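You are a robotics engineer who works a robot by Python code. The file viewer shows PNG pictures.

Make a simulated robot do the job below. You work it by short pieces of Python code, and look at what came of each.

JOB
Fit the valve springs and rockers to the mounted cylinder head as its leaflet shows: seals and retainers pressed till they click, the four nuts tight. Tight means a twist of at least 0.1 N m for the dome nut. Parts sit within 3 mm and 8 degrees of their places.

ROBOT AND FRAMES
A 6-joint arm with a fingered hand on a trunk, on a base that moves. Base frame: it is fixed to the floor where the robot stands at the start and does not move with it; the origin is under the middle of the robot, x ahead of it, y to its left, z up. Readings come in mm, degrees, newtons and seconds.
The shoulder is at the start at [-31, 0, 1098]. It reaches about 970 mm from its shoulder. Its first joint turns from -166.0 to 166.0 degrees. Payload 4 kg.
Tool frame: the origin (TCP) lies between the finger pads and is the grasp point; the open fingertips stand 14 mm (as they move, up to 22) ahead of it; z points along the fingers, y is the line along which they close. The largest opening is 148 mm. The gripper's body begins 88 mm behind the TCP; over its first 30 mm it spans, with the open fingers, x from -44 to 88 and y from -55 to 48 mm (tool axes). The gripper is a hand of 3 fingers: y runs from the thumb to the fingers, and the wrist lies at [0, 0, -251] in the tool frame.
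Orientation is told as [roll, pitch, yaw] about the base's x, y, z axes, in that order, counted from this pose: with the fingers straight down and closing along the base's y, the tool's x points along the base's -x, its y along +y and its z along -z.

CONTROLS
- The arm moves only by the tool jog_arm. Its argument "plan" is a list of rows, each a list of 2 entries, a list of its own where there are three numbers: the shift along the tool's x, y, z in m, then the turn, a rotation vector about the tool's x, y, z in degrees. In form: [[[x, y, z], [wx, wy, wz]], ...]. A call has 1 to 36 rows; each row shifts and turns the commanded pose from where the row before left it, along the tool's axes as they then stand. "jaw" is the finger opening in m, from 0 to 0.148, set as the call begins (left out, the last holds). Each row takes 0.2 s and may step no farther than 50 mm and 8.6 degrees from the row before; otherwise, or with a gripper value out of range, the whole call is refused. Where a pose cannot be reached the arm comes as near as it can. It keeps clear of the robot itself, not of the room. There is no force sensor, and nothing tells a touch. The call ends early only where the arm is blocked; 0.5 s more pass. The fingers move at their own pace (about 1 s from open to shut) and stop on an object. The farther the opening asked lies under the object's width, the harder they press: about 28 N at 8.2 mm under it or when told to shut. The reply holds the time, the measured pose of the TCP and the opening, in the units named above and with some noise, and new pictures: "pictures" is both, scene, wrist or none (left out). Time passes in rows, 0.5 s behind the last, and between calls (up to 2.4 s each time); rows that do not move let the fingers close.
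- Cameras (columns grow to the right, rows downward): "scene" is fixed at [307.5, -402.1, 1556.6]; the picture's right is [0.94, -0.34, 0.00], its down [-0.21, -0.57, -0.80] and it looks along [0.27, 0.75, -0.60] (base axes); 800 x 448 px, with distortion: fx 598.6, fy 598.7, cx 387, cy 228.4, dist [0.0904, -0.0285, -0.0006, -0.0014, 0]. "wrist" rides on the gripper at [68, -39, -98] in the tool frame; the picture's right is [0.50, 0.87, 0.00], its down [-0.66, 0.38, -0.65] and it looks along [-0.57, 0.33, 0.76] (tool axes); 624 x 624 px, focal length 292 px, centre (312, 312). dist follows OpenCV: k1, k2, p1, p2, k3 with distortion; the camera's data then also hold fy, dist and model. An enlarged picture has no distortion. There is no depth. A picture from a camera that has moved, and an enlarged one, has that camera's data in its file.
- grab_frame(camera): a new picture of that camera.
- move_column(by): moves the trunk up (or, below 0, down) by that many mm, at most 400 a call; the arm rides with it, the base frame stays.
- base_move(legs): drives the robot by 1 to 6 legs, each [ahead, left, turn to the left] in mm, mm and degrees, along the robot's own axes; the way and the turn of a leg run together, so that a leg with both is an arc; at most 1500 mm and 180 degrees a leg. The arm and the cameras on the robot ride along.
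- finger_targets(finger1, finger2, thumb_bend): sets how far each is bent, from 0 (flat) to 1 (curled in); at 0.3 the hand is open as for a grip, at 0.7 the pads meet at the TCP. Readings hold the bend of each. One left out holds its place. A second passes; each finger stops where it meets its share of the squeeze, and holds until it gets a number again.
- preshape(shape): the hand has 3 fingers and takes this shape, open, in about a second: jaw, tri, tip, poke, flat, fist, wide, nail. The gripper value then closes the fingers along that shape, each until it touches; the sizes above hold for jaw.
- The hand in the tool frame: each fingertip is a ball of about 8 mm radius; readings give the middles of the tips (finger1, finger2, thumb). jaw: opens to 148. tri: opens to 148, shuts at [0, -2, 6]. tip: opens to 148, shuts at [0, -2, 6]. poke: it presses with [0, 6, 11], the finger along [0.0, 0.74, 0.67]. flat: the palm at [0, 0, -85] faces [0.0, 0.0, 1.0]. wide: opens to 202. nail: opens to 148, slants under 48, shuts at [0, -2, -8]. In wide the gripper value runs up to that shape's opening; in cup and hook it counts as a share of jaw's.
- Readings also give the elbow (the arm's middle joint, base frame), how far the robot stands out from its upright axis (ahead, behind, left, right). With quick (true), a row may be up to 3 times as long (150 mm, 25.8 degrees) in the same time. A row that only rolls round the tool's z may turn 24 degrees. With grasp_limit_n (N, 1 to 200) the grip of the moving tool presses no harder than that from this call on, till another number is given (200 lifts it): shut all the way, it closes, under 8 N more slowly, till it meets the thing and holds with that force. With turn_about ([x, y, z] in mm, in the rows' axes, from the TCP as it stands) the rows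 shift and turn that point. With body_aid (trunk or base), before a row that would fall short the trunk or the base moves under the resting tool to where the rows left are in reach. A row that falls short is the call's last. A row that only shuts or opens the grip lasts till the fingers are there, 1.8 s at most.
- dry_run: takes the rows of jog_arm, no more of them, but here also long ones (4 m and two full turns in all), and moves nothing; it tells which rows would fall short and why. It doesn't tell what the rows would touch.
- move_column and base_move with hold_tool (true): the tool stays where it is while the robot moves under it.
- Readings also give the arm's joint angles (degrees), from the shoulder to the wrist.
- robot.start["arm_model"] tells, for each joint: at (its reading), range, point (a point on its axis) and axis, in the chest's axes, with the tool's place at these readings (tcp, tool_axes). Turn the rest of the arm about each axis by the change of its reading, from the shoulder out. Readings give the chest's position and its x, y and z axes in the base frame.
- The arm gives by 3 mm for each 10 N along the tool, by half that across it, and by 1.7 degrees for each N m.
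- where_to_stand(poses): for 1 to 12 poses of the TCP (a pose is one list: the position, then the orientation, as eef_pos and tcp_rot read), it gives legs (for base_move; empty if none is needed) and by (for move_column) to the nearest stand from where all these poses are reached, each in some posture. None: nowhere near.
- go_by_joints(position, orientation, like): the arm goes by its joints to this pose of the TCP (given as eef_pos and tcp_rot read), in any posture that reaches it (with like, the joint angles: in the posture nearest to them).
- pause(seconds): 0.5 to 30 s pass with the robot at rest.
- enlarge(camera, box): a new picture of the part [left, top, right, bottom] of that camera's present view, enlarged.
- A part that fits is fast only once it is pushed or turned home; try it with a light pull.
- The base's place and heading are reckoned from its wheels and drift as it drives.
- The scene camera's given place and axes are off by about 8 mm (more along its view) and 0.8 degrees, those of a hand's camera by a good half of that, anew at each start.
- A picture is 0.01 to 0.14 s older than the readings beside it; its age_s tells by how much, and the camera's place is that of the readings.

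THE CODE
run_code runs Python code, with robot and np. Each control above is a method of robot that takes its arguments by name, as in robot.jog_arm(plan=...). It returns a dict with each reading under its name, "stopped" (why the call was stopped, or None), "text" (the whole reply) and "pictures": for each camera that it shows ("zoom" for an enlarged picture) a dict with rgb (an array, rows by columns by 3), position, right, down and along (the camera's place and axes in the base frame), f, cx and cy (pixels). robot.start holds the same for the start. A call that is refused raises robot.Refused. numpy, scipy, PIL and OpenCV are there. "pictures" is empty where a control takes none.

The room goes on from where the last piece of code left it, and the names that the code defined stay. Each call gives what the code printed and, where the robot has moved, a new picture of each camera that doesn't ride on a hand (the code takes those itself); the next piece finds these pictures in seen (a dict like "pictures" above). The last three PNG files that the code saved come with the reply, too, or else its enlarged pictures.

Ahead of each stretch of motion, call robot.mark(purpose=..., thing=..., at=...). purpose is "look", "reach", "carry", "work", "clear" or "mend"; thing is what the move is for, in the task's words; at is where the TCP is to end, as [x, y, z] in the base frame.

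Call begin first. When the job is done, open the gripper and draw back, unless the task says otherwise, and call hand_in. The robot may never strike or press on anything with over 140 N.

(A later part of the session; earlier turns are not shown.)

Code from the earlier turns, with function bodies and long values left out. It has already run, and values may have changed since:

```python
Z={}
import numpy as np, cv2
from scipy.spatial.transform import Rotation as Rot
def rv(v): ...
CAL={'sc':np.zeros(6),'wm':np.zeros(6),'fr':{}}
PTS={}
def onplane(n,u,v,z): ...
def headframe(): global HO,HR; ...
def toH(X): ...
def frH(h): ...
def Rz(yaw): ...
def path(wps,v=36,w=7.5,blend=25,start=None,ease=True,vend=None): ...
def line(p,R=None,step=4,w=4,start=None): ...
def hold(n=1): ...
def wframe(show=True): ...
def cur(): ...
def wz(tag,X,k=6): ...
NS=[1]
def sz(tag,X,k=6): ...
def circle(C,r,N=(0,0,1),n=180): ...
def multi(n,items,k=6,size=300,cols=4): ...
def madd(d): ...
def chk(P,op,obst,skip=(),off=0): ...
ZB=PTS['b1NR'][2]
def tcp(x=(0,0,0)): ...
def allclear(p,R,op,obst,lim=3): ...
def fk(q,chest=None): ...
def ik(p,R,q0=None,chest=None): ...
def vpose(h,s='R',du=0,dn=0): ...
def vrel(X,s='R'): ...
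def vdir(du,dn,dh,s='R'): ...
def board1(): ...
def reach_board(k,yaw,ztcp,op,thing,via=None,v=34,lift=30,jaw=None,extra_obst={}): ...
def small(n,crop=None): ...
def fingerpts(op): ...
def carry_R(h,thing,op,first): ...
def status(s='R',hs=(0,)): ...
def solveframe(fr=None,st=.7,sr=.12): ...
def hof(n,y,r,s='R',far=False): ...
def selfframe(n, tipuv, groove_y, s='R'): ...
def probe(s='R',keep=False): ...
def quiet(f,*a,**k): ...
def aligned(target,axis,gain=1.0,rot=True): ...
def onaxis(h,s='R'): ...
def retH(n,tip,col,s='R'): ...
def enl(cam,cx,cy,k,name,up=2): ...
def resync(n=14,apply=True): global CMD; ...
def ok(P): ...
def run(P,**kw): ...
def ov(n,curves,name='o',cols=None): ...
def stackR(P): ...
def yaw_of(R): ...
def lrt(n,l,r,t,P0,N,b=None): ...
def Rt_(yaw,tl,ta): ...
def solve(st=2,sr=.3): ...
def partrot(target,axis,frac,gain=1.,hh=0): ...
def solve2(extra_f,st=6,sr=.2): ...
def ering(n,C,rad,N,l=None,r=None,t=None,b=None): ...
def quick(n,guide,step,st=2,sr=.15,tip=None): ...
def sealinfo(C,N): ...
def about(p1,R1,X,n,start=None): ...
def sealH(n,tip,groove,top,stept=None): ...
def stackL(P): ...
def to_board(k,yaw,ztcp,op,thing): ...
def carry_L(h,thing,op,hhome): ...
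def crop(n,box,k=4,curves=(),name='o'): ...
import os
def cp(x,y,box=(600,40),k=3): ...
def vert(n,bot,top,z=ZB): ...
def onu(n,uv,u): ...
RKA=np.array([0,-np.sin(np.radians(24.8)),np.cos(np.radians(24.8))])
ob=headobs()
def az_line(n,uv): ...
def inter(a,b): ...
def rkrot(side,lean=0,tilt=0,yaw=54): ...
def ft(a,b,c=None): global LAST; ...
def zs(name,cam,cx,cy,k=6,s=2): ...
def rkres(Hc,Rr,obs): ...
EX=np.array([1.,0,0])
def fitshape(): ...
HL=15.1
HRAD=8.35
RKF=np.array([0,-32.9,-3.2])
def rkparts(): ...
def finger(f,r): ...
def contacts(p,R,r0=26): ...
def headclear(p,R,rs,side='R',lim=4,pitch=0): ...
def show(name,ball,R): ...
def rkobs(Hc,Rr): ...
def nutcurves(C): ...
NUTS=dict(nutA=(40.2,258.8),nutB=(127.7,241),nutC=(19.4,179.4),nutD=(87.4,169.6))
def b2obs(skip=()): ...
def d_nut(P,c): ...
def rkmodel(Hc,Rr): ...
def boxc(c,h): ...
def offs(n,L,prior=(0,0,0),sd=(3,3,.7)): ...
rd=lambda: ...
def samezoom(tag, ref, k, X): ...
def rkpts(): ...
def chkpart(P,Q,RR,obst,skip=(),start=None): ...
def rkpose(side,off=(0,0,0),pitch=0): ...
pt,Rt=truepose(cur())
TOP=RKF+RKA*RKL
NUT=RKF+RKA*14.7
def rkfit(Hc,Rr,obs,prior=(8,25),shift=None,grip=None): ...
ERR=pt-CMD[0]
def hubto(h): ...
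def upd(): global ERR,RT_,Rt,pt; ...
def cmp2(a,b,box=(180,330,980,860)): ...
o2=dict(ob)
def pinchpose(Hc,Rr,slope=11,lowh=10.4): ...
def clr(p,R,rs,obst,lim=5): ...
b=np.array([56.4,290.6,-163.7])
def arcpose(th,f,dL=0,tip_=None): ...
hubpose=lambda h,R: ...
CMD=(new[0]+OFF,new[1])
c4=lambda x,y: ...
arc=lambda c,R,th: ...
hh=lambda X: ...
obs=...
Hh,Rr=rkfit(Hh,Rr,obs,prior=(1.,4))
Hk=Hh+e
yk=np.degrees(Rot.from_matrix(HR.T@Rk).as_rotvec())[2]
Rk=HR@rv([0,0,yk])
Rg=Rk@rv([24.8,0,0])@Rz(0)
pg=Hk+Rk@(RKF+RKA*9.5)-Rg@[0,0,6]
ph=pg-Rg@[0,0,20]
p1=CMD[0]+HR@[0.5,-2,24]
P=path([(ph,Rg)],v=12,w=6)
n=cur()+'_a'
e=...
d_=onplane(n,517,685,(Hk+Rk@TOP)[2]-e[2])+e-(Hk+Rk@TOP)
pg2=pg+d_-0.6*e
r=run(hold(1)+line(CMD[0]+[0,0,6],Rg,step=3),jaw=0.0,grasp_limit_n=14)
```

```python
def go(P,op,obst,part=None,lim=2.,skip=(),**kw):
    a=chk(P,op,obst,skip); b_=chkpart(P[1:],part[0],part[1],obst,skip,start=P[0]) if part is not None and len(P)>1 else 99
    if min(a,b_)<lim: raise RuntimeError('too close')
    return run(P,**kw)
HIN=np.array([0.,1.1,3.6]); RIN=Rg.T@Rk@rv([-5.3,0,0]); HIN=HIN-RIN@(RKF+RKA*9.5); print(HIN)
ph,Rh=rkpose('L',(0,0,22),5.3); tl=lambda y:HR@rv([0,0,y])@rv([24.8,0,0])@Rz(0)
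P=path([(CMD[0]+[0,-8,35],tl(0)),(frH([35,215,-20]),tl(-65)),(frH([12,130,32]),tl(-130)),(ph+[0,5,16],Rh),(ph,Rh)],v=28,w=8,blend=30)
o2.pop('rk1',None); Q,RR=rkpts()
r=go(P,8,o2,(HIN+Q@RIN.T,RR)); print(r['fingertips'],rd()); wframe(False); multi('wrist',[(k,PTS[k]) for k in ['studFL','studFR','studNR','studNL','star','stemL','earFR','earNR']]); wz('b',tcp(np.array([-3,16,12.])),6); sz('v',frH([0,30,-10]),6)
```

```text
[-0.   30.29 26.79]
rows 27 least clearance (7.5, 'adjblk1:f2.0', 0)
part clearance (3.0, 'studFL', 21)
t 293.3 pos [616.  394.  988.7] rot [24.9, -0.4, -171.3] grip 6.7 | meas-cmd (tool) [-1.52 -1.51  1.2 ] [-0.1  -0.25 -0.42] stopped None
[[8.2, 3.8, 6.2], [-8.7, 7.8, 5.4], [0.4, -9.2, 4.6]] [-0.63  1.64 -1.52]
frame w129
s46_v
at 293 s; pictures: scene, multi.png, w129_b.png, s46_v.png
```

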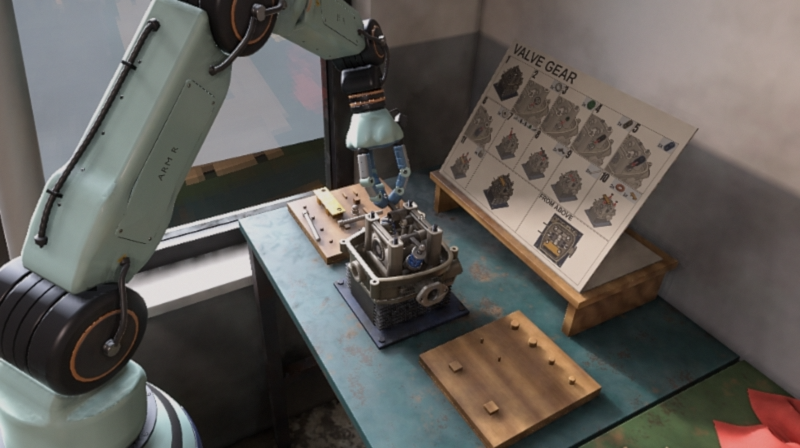

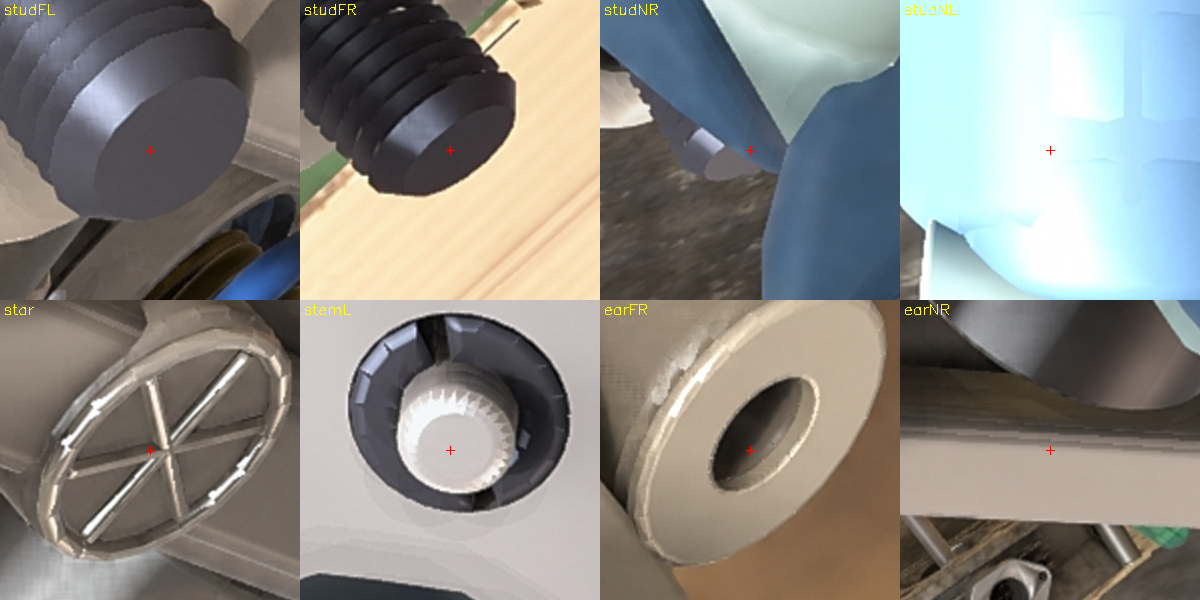

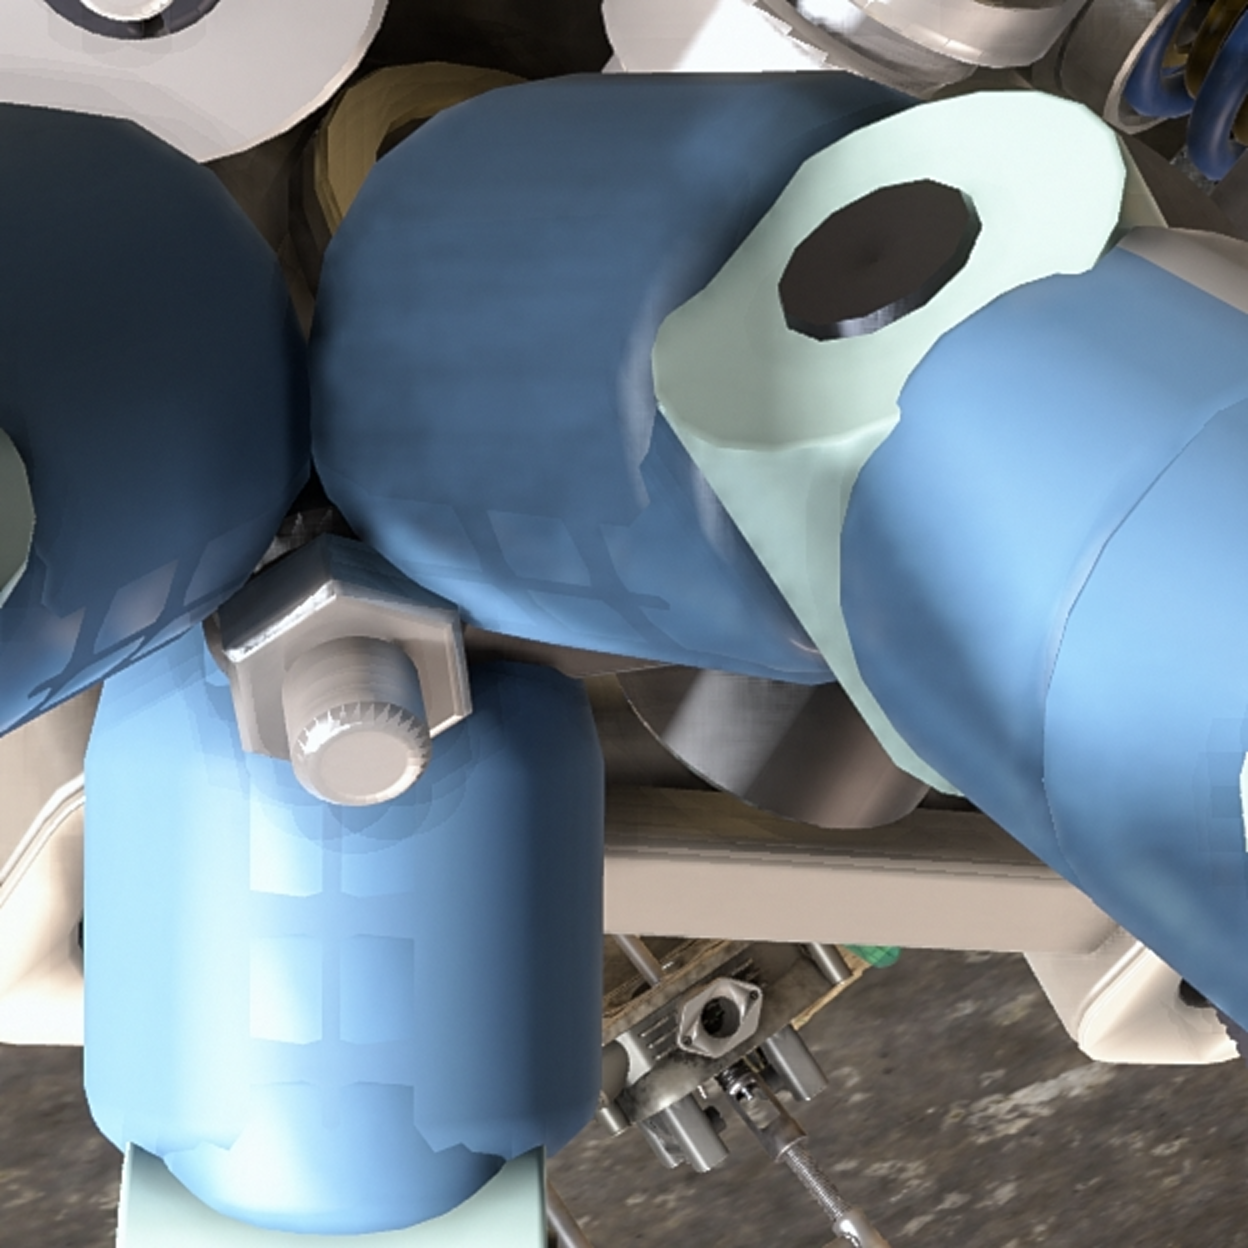

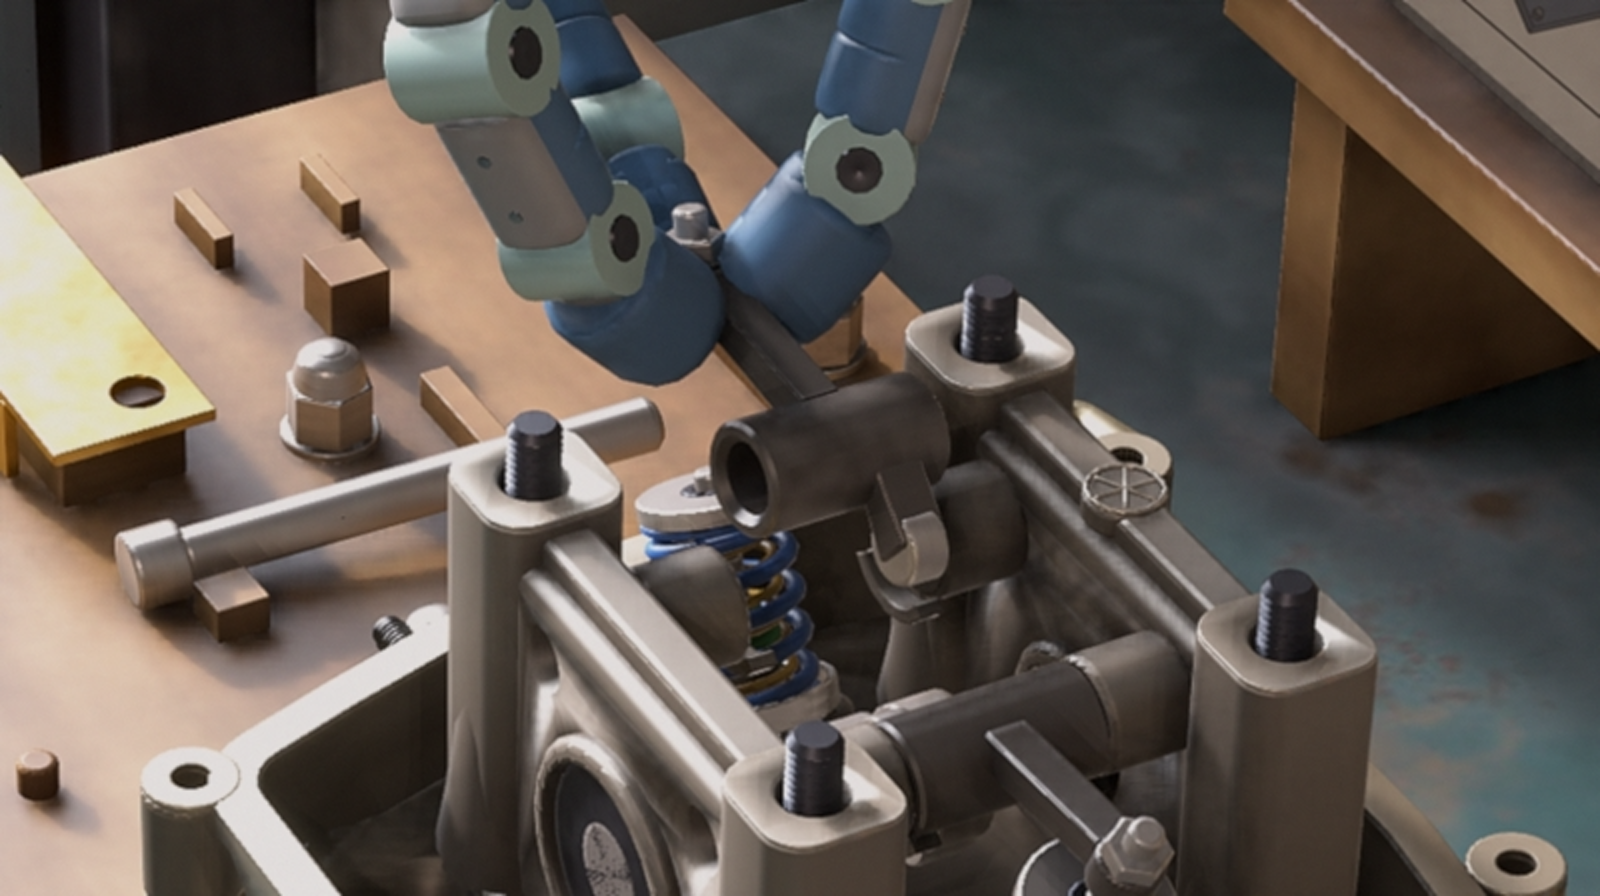

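```python
madd({'studFL':(171,148),'studFR':(457,150),'star':(165,449),'stemL':(456,449),'earFR':(765,434)}); upd()
n=cur()+'_b'; sn='s46_v'
crop(sn,(640,180,1000,620),3,name='o2')
```

```text
w129 [-0.44  0.26  0.08 -0.32  0.34 -1.78] res px [ 4. -3. -1.  3. -1. -2. -1.  4.  0. -1.]
true-cmd (head frame) [-0.59 -0.23 -0.88] hub [-0.6  22.69 -5.11]
at 293 s; pictures: o2.png
```

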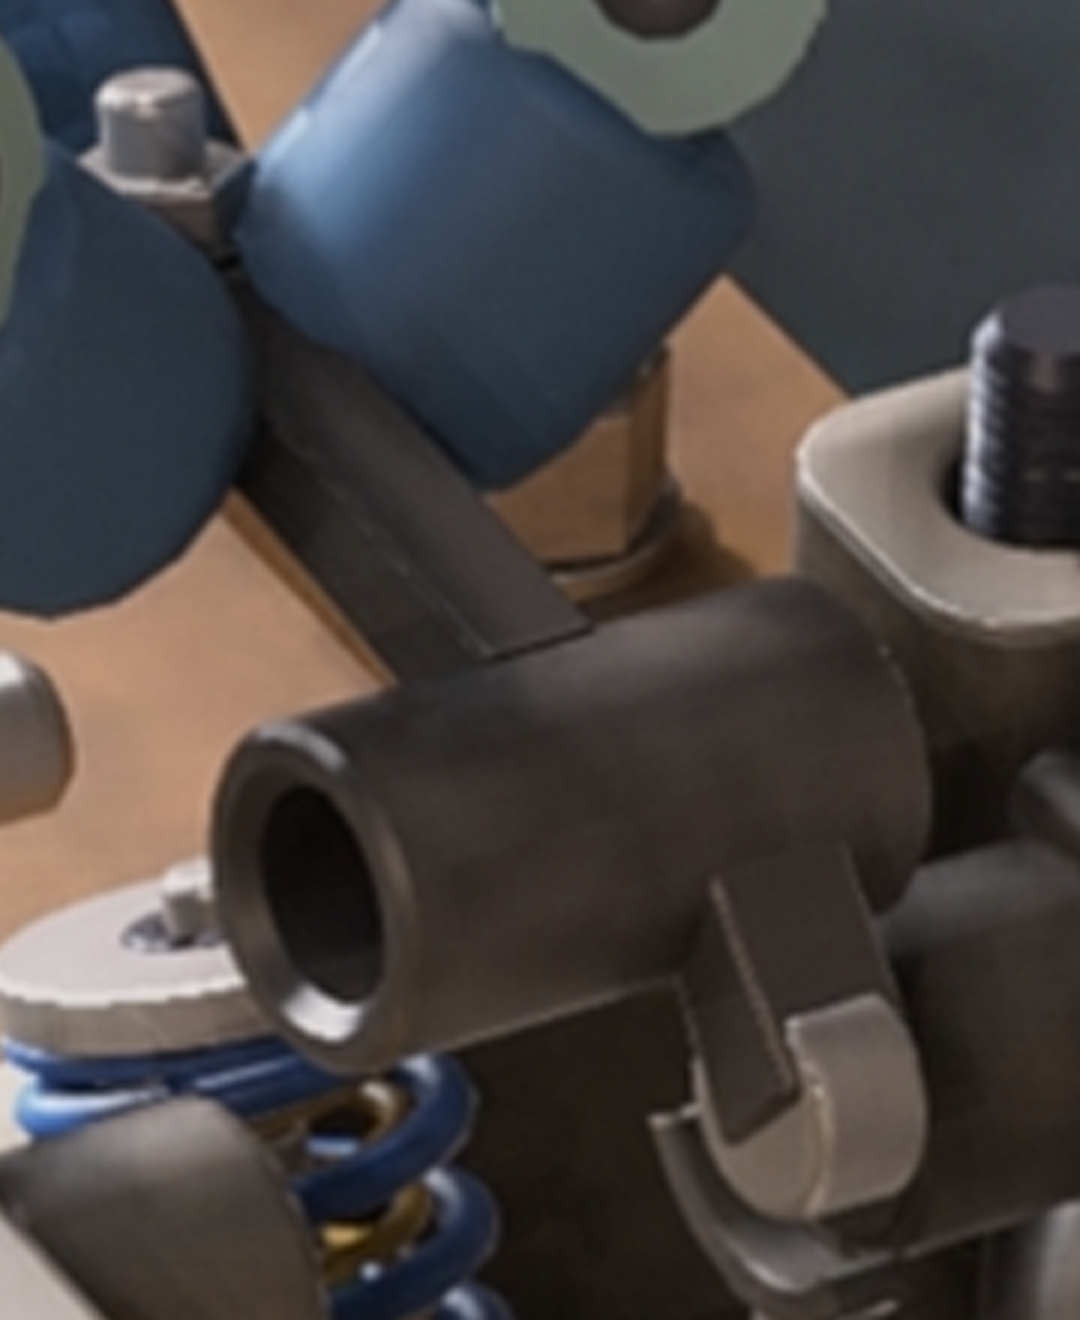

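```python
c3_=lambda x,y:cp(x,y,(640,180),3)
obs=[(n,'pt',(360,762),TOP),(n,'pt',(349,678),NUT),(n,'circ',(618,680),[HL-.6,0,0],EX,HRAD),(n,'circ',(680,757),[HL-.6,0,0],EX,HRAD),(n,'circ',(770,815),[HL-.6,0,0],EX,HRAD),(n,'circ',(850,828),[HL-.6,0,0],EX,HRAD),(n,'sil',(922,797)),
 (sn,'pt',c3_(147,88),TOP),(sn,'pt',c3_(305,897),[HL,0,0]),(sn,'sil',c3_(350,697)),(sn,'sil',c3_(760,582)),(sn,'sil',c3_(450,1050)),(sn,'sil',c3_(670,978)),(sn,'circ',c3_(930,790),[-HL+.6,0,0],EX,HRAD),(sn,'circ',c3_(885,645),[-HL+.6,0,0],EX,HRAD),
 (sn,'pt',c3_(488,660),[3.1,-4.1,6.9]),(sn,'pt',c3_(592,628),[-3.1,-4.1,6.9])]
Hh,Rr=rkfit(pt+Rt@HIN,Rt@RIN,obs,prior=(4,12),shift='s')
BL=HR@rv([0,0,180])
print('hub',toH(Hh),'rot (own axes)',np.degrees(Rot.from_matrix(BL.T@Rr).as_rotvec()),'axis',Rr[:,0]@HR,'foot',toH(Hh+Rr@RKF),'boss in hand',(Hh+Rr@(RKF+RKA*9.5)-pt)@Rt)
crop(sn,(640,180,1000,620),3,rkmodel(Hh,Rr),'o2'); ov(n,rkmodel(Hh,Rr))
```

```text
res [-0.6 -1.7 -0.4  2.2 -1.4 -0.5 -0.7  1.4  0.7  2.1 -0.2 -1.2  0.6  0.1 -1.7  2.   1.2  1.   0.5  0.2  2.1  1.7  1.8] sd [0.32 0.51 0.38 0.18 0.67 0.31] shift [ 0.4 -0.2  0.2]
hub [-0.15 22.2  -6.  ] rot (own axes) [-6.92 -2.97  3.42] axis [-1.   -0.06  0.05] foot [-2.18 55.18 -5.16] boss in hand [-1.33  2.07  3.59]
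at 293 s; pictures: o2.png, o.png
```

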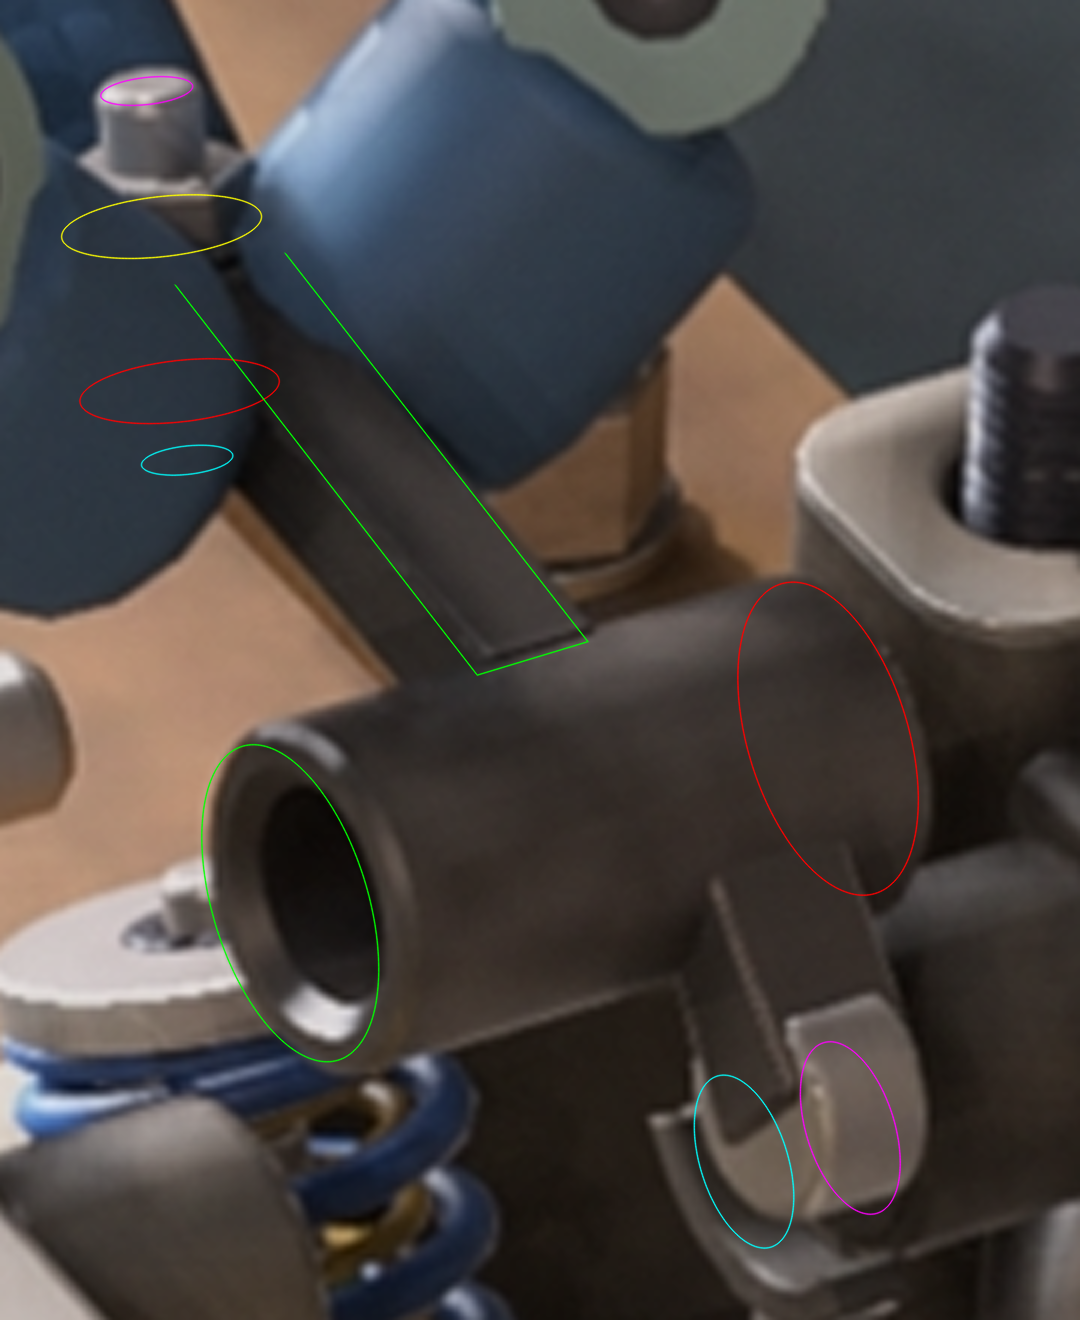

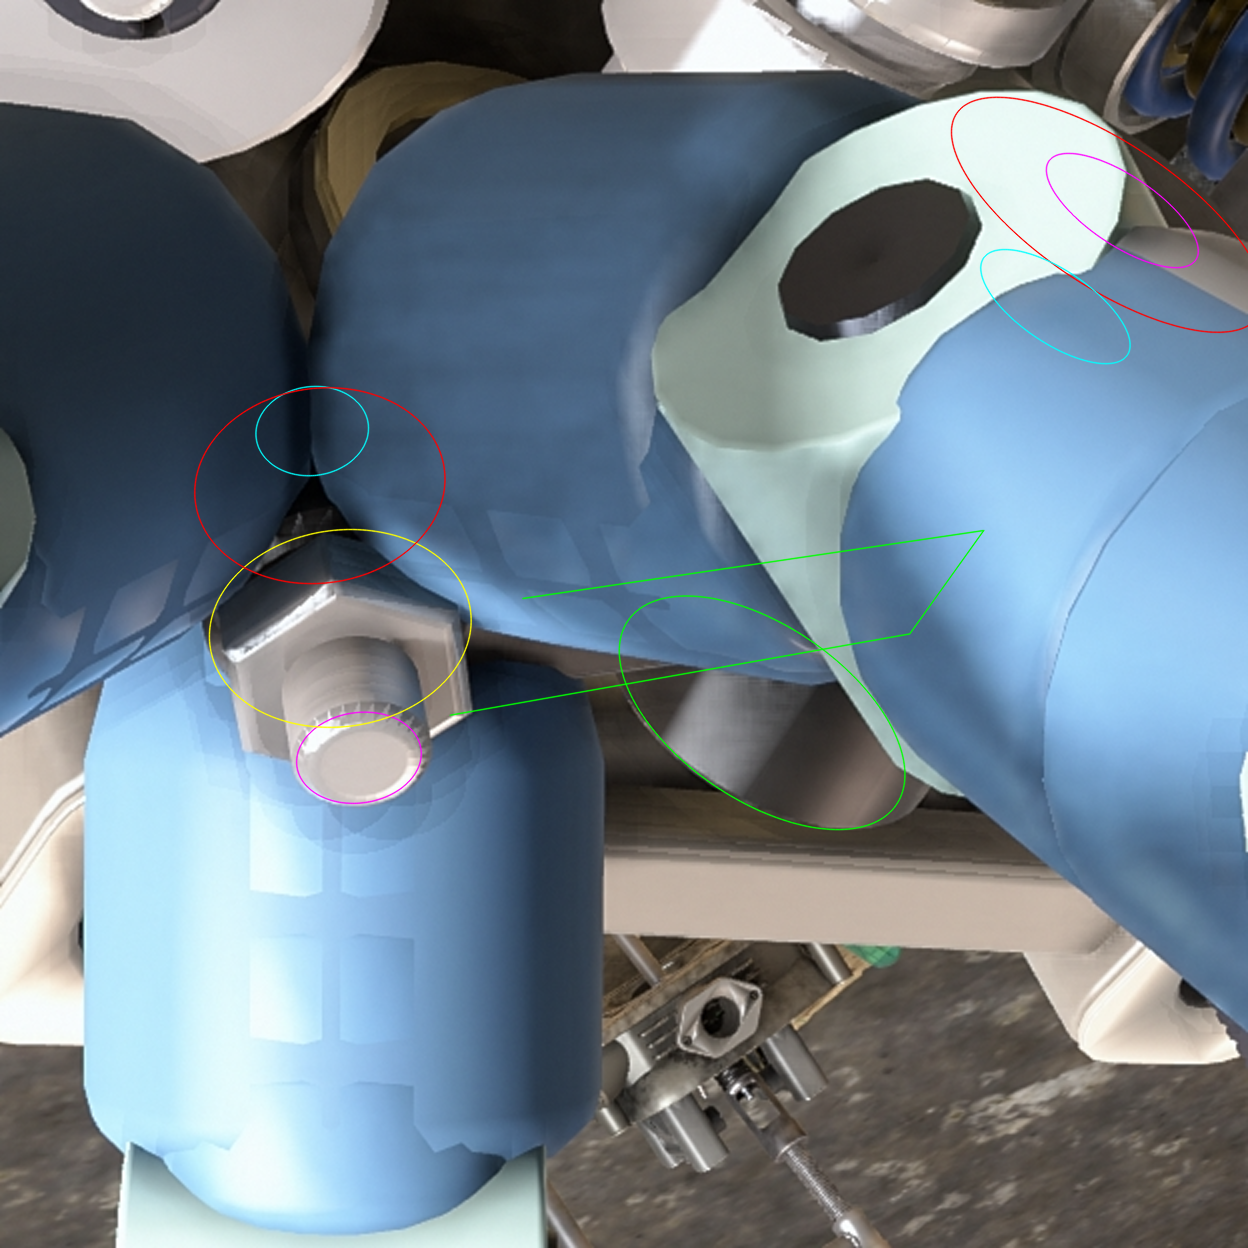

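```python
HIN=(Hh+HR@[.2,-.1,.1]-pt)@Rt; RIN=Rt.T@Rr; dR=Rt@CMD[1].T
def rkcmd(side,h,pitch):
    B=(HR if side=='R' else BL)@rv([-pitch,0,0]); R=B@RIN.T
    return frH(h)-R@HIN-ERR, dR.T@R
for pitch in (7,6,5):
    p,R=rkcmd('L',[0,22.8,-26.7],pitch); print(pitch,allclear(p+ERR,dR@R,4,ob,4),allclear(p+ERR,dR@R,13,ob,3))
```

```text
7 ['towerFL:f0.0 3.3', 'studFL:f0.1 3.7', 'towerNL:f1.0 3.6', 'stackL:f1.0 3.0'] ['towerFL:f0.0 1.4', 'studFL:f0.1 0.9', 'towerNL:f1.0 1.6', 'studNL:f1.1 3.0']
6 ['towerFL:f0.0 3.1', 'studFL:f0.1 3.9', 'towerNL:f1.0 3.4', 'stackL:f2.0 2.4'] ['towerFL:f0.0 1.2', 'studFL:f0.1 1.1', 'towerNL:f1.0 1.5', 'stackL:f2.0 2.6']
5 ['towerFL:f0.0 3.0', 'towerNL:f1.0 3.3', 'stackL:f2.0 1.6'] ['towerFL:f0.0 1.0', 'studFL:f0.1 1.3', 'towerNL:f1.0 1.4', 'stackL:f2.0 1.9']
at 293 s; pictures: none, as the robot has not moved
```

```python
p,R=rkcmd('L',[0,22.8,-9.2],6); r=run(about(p,R,HIN,3)); print(r['fingertips'],rd()); wframe(False); multi('wrist',[(k,PTS[k]) for k in ['studFL','studFR','star','stemL','earFR']]); wz('b',tcp(np.array([-3,16,12.])),6); os.remove(cur()+'_b.png'); cmp2('w129_b',cur()+'_b'); sz('v',frH([0,30,-10]),6)
sn='s%d_v'%NS[0]; os.remove(sn+'.png'); crop(sn,(640,240,1060,640),3,rkmodel(frH([0,22.8,-9.2]),BL@rv([-6,0,0]))[:2]+[circle(frH([s*15.3,22.8,-26.7]),8.3,HR[:,0]) for s in (1,-1)],'o2')
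```

```text
t 294.4 pos [617.5 393.9 985.9] rot [25.6, 2.9, -175.3] grip 7.0 | meas-cmd (tool) [-1.89  0.18  0.65] [0.02 0.03 0.19] stopped None
[[8.2, 3.8, 6.2], [-8.7, 7.8, 5.4], [0.4, -9.2, 4.6]] [-0.82  0.4  -0.4 ]
frame w130
shift -9 -7
s47_v
at 294 s; pictures: scene, multi.png, o.png, o2.png
```

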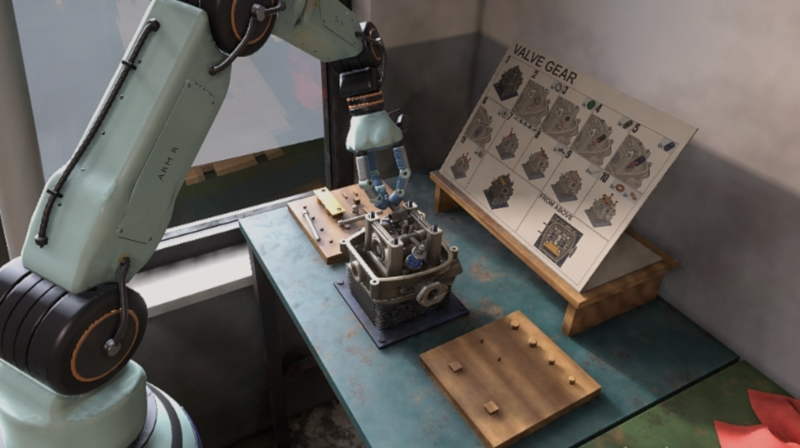

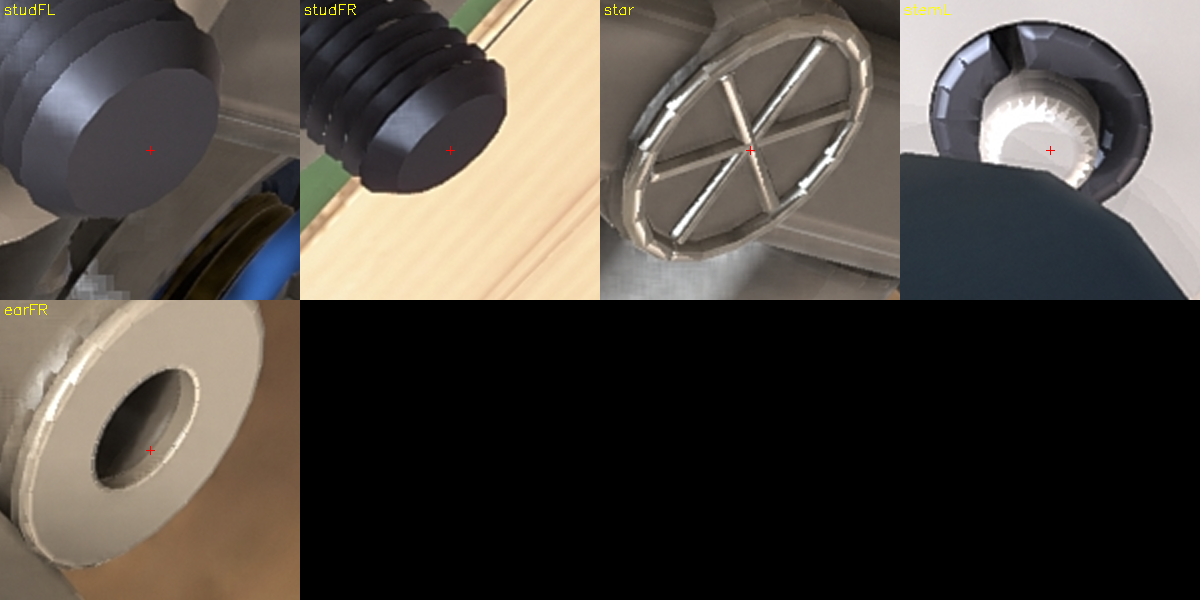

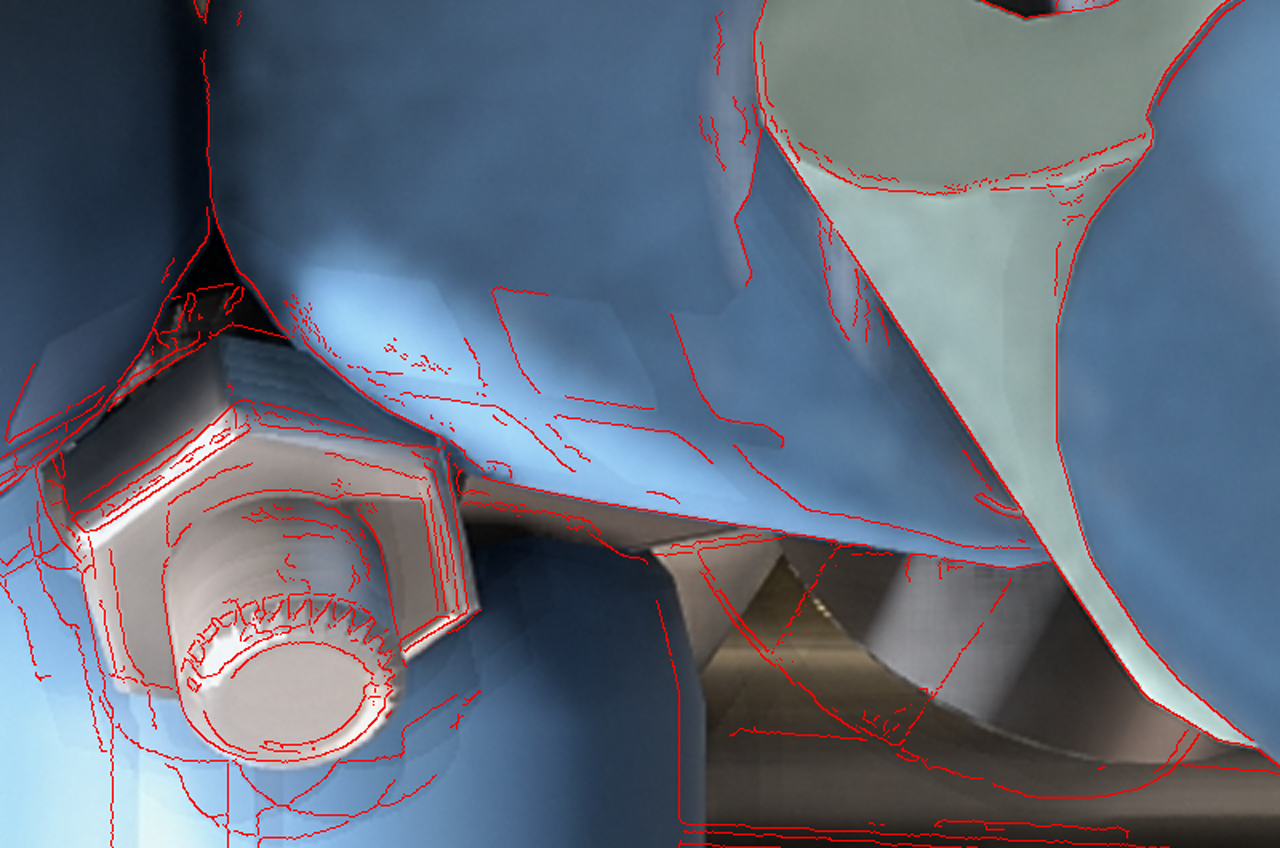

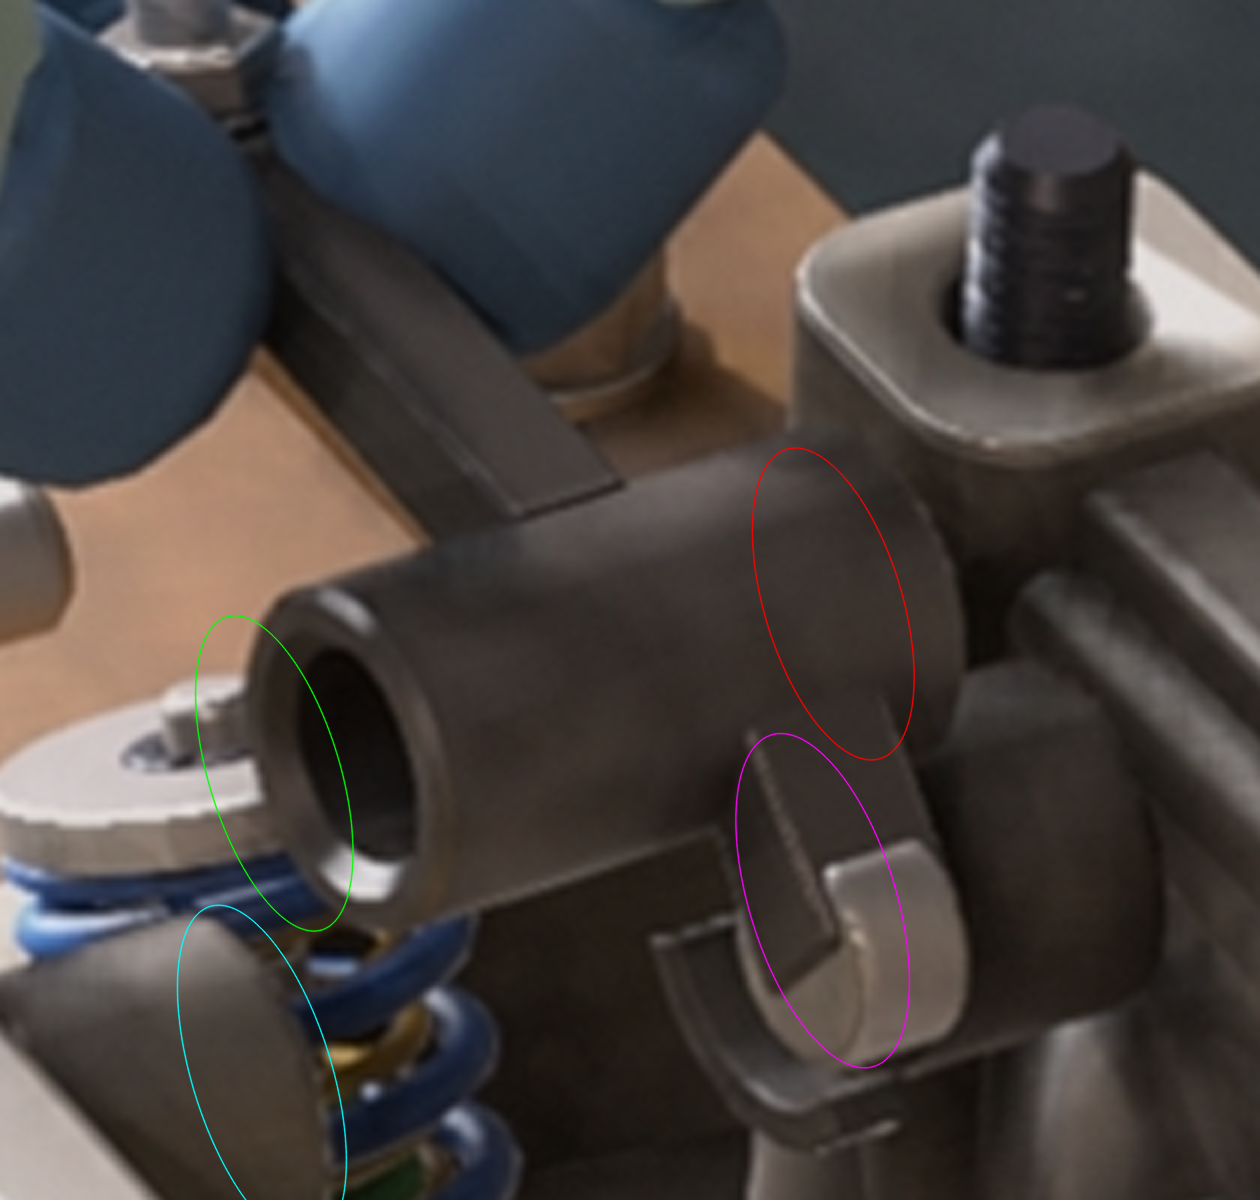

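```python
import inspect
print(cur(), NS, multi.off)
madd({'studFL':(143,141),'studFR':(451,143),'star':(748,144),'earFR':(147,428)}); upd()
Hc=pt+Rt@HIN; Rr=Rt@RIN
print([k for k in Z if k.startswith('w130') or k.startswith('s47')])
ov(cur(),rkmodel(Hc,Rr),'o1')
crop('s47_v',(640,240,1040,600),3,rkmodel(Hc,Rr),'o2')
```

```text
w130 [47] {'studFL': ('w130_mstudFL', 474, 473), 'studFR': ('w130_mstudFR', 173, 473), 'star': ('w130_mstar', -127, 474), 'stemL': ('w130_mstemL', -427, 474), 'earFR': ('w130_mearFR', 473, 173)}
w130 [-0.33 -0.    0.04 -0.51 -1.33 -1.56] res px [ 1.  0. -0.  1.  0.  1. -1. -3.]
true-cmd (head frame) [-0.71 -1.72 -1.12] hub [-0.09 21.32 -9.49]
['w130', 'w130_mstudFL', 'w130_mstudFR', 'w130_mstar', 'w130_mstemL', 'w130_mearFR', 'w130_b', 's47_v']
at 294 s; pictures: o1.png, o2.png
```

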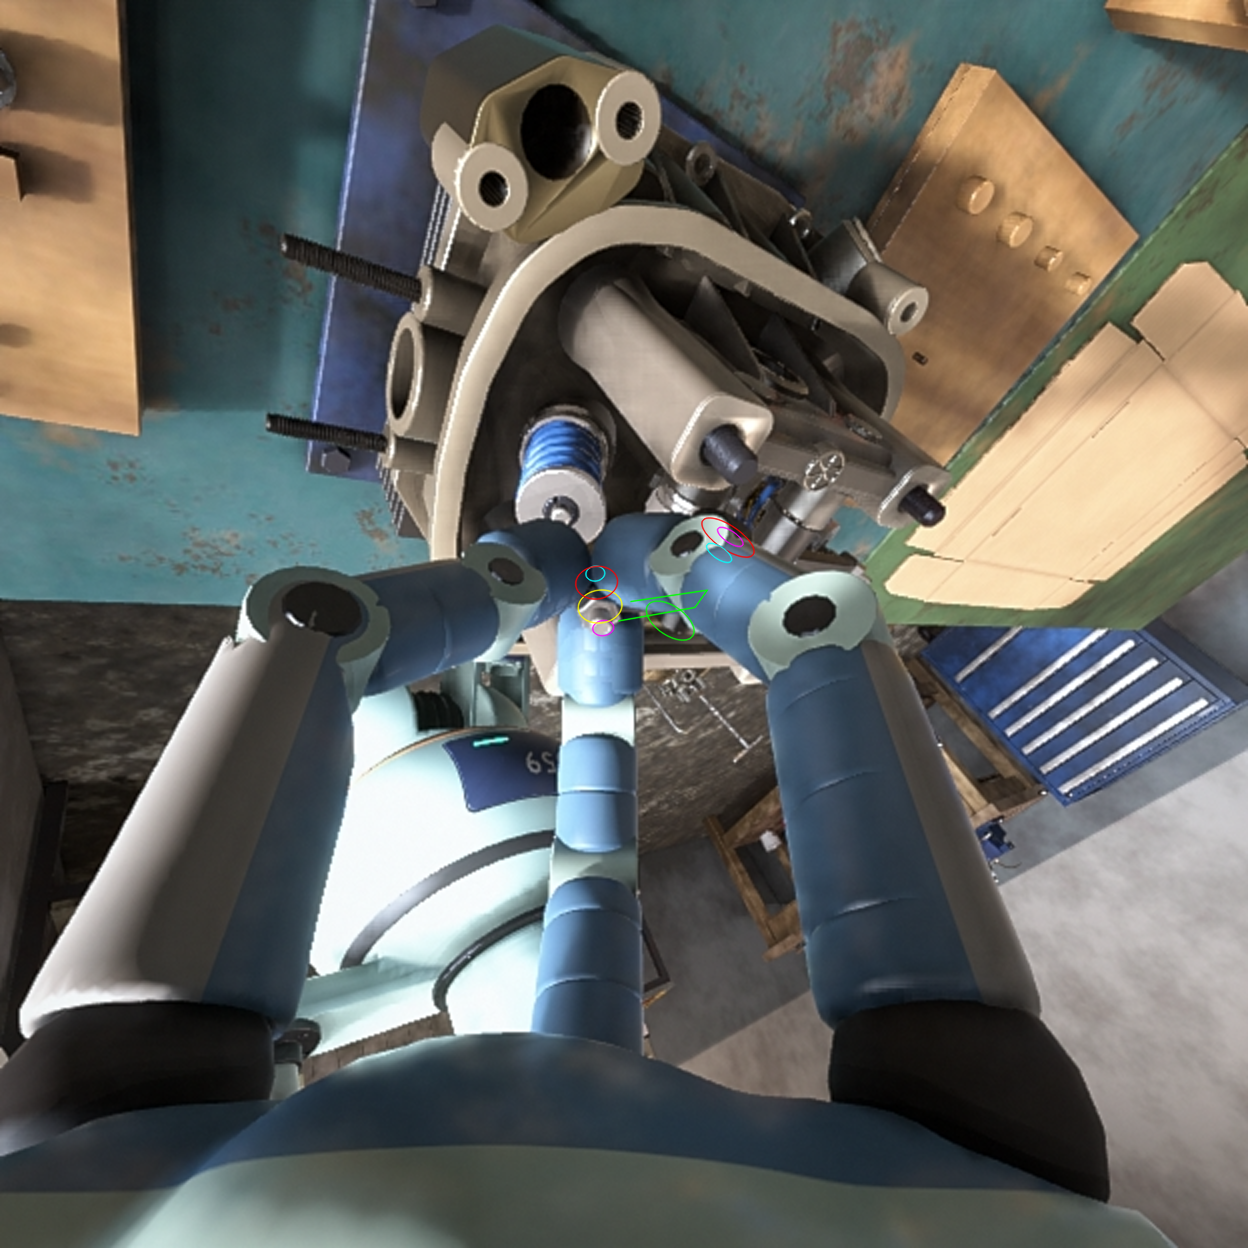

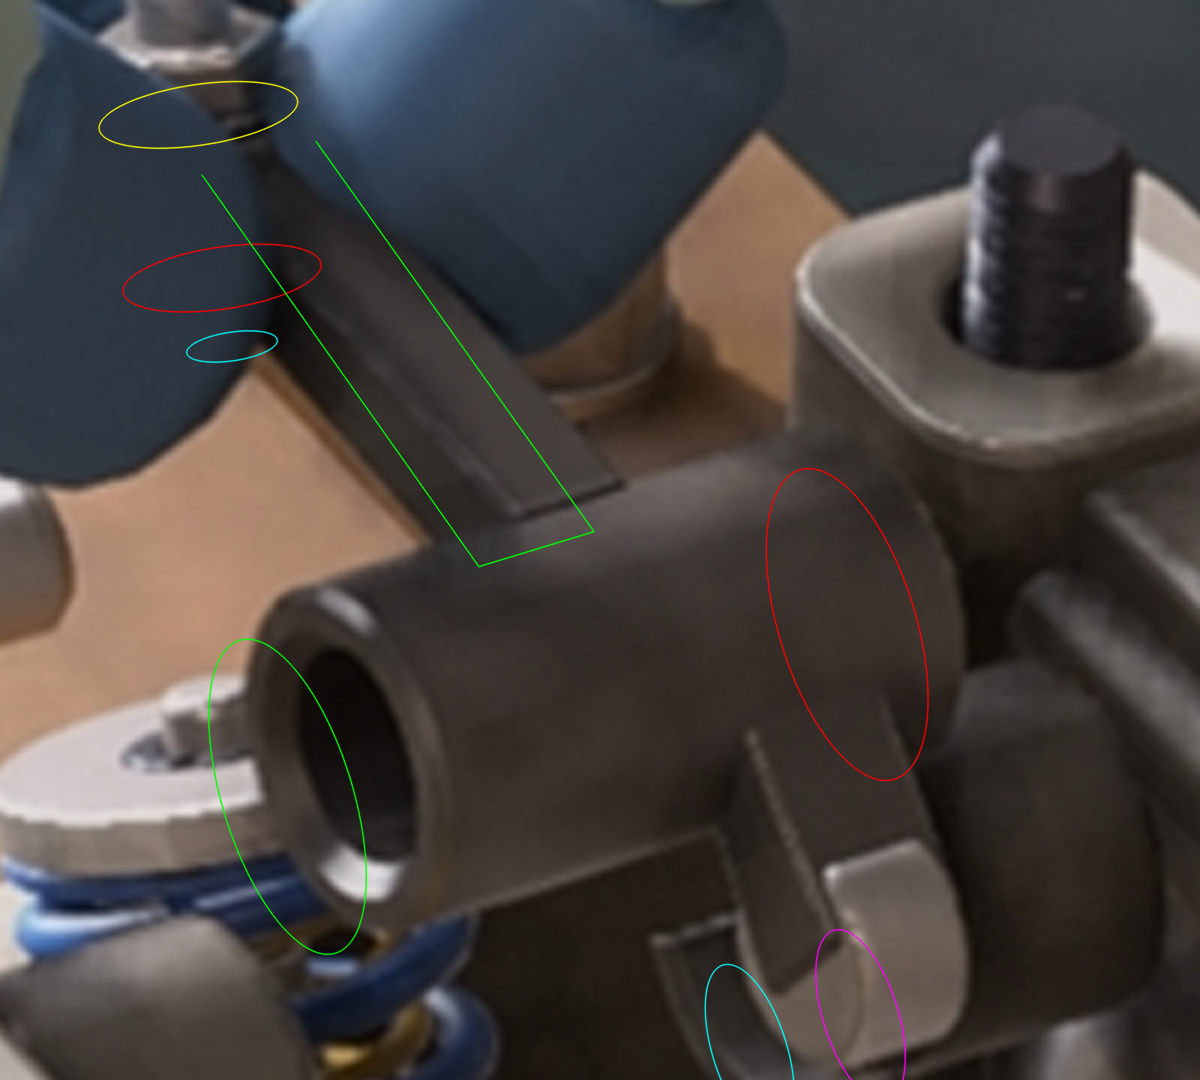

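```python
ov('w130_b',rkmodel(Hc,Rr),'o1')
sz('a',Hc+Rr@(RKF+RKA*10),6); 
ov('s47_a',rkmodel(Hc,Rr),'o2')
print(Z['s47_v']['rgb'].shape, CAL.keys())
```

```text
s48_a
Traceback (most recent call last):
  File "code281", line 3, in <module>
    ov('s47_a',rkmodel(Hc,Rr),'o2')
    ~~^^^^^^^^^^^^^^^^^^^^^^^^^^^^^
  File "code120", line 2, in ov
    im=np.ascontiguousarray(up(Z[n]['rgb'])).astype(np.uint8).copy()
                               ~^^^
KeyError: 's47_a'
at 294 s; pictures: o1.png, s48_a.png
```

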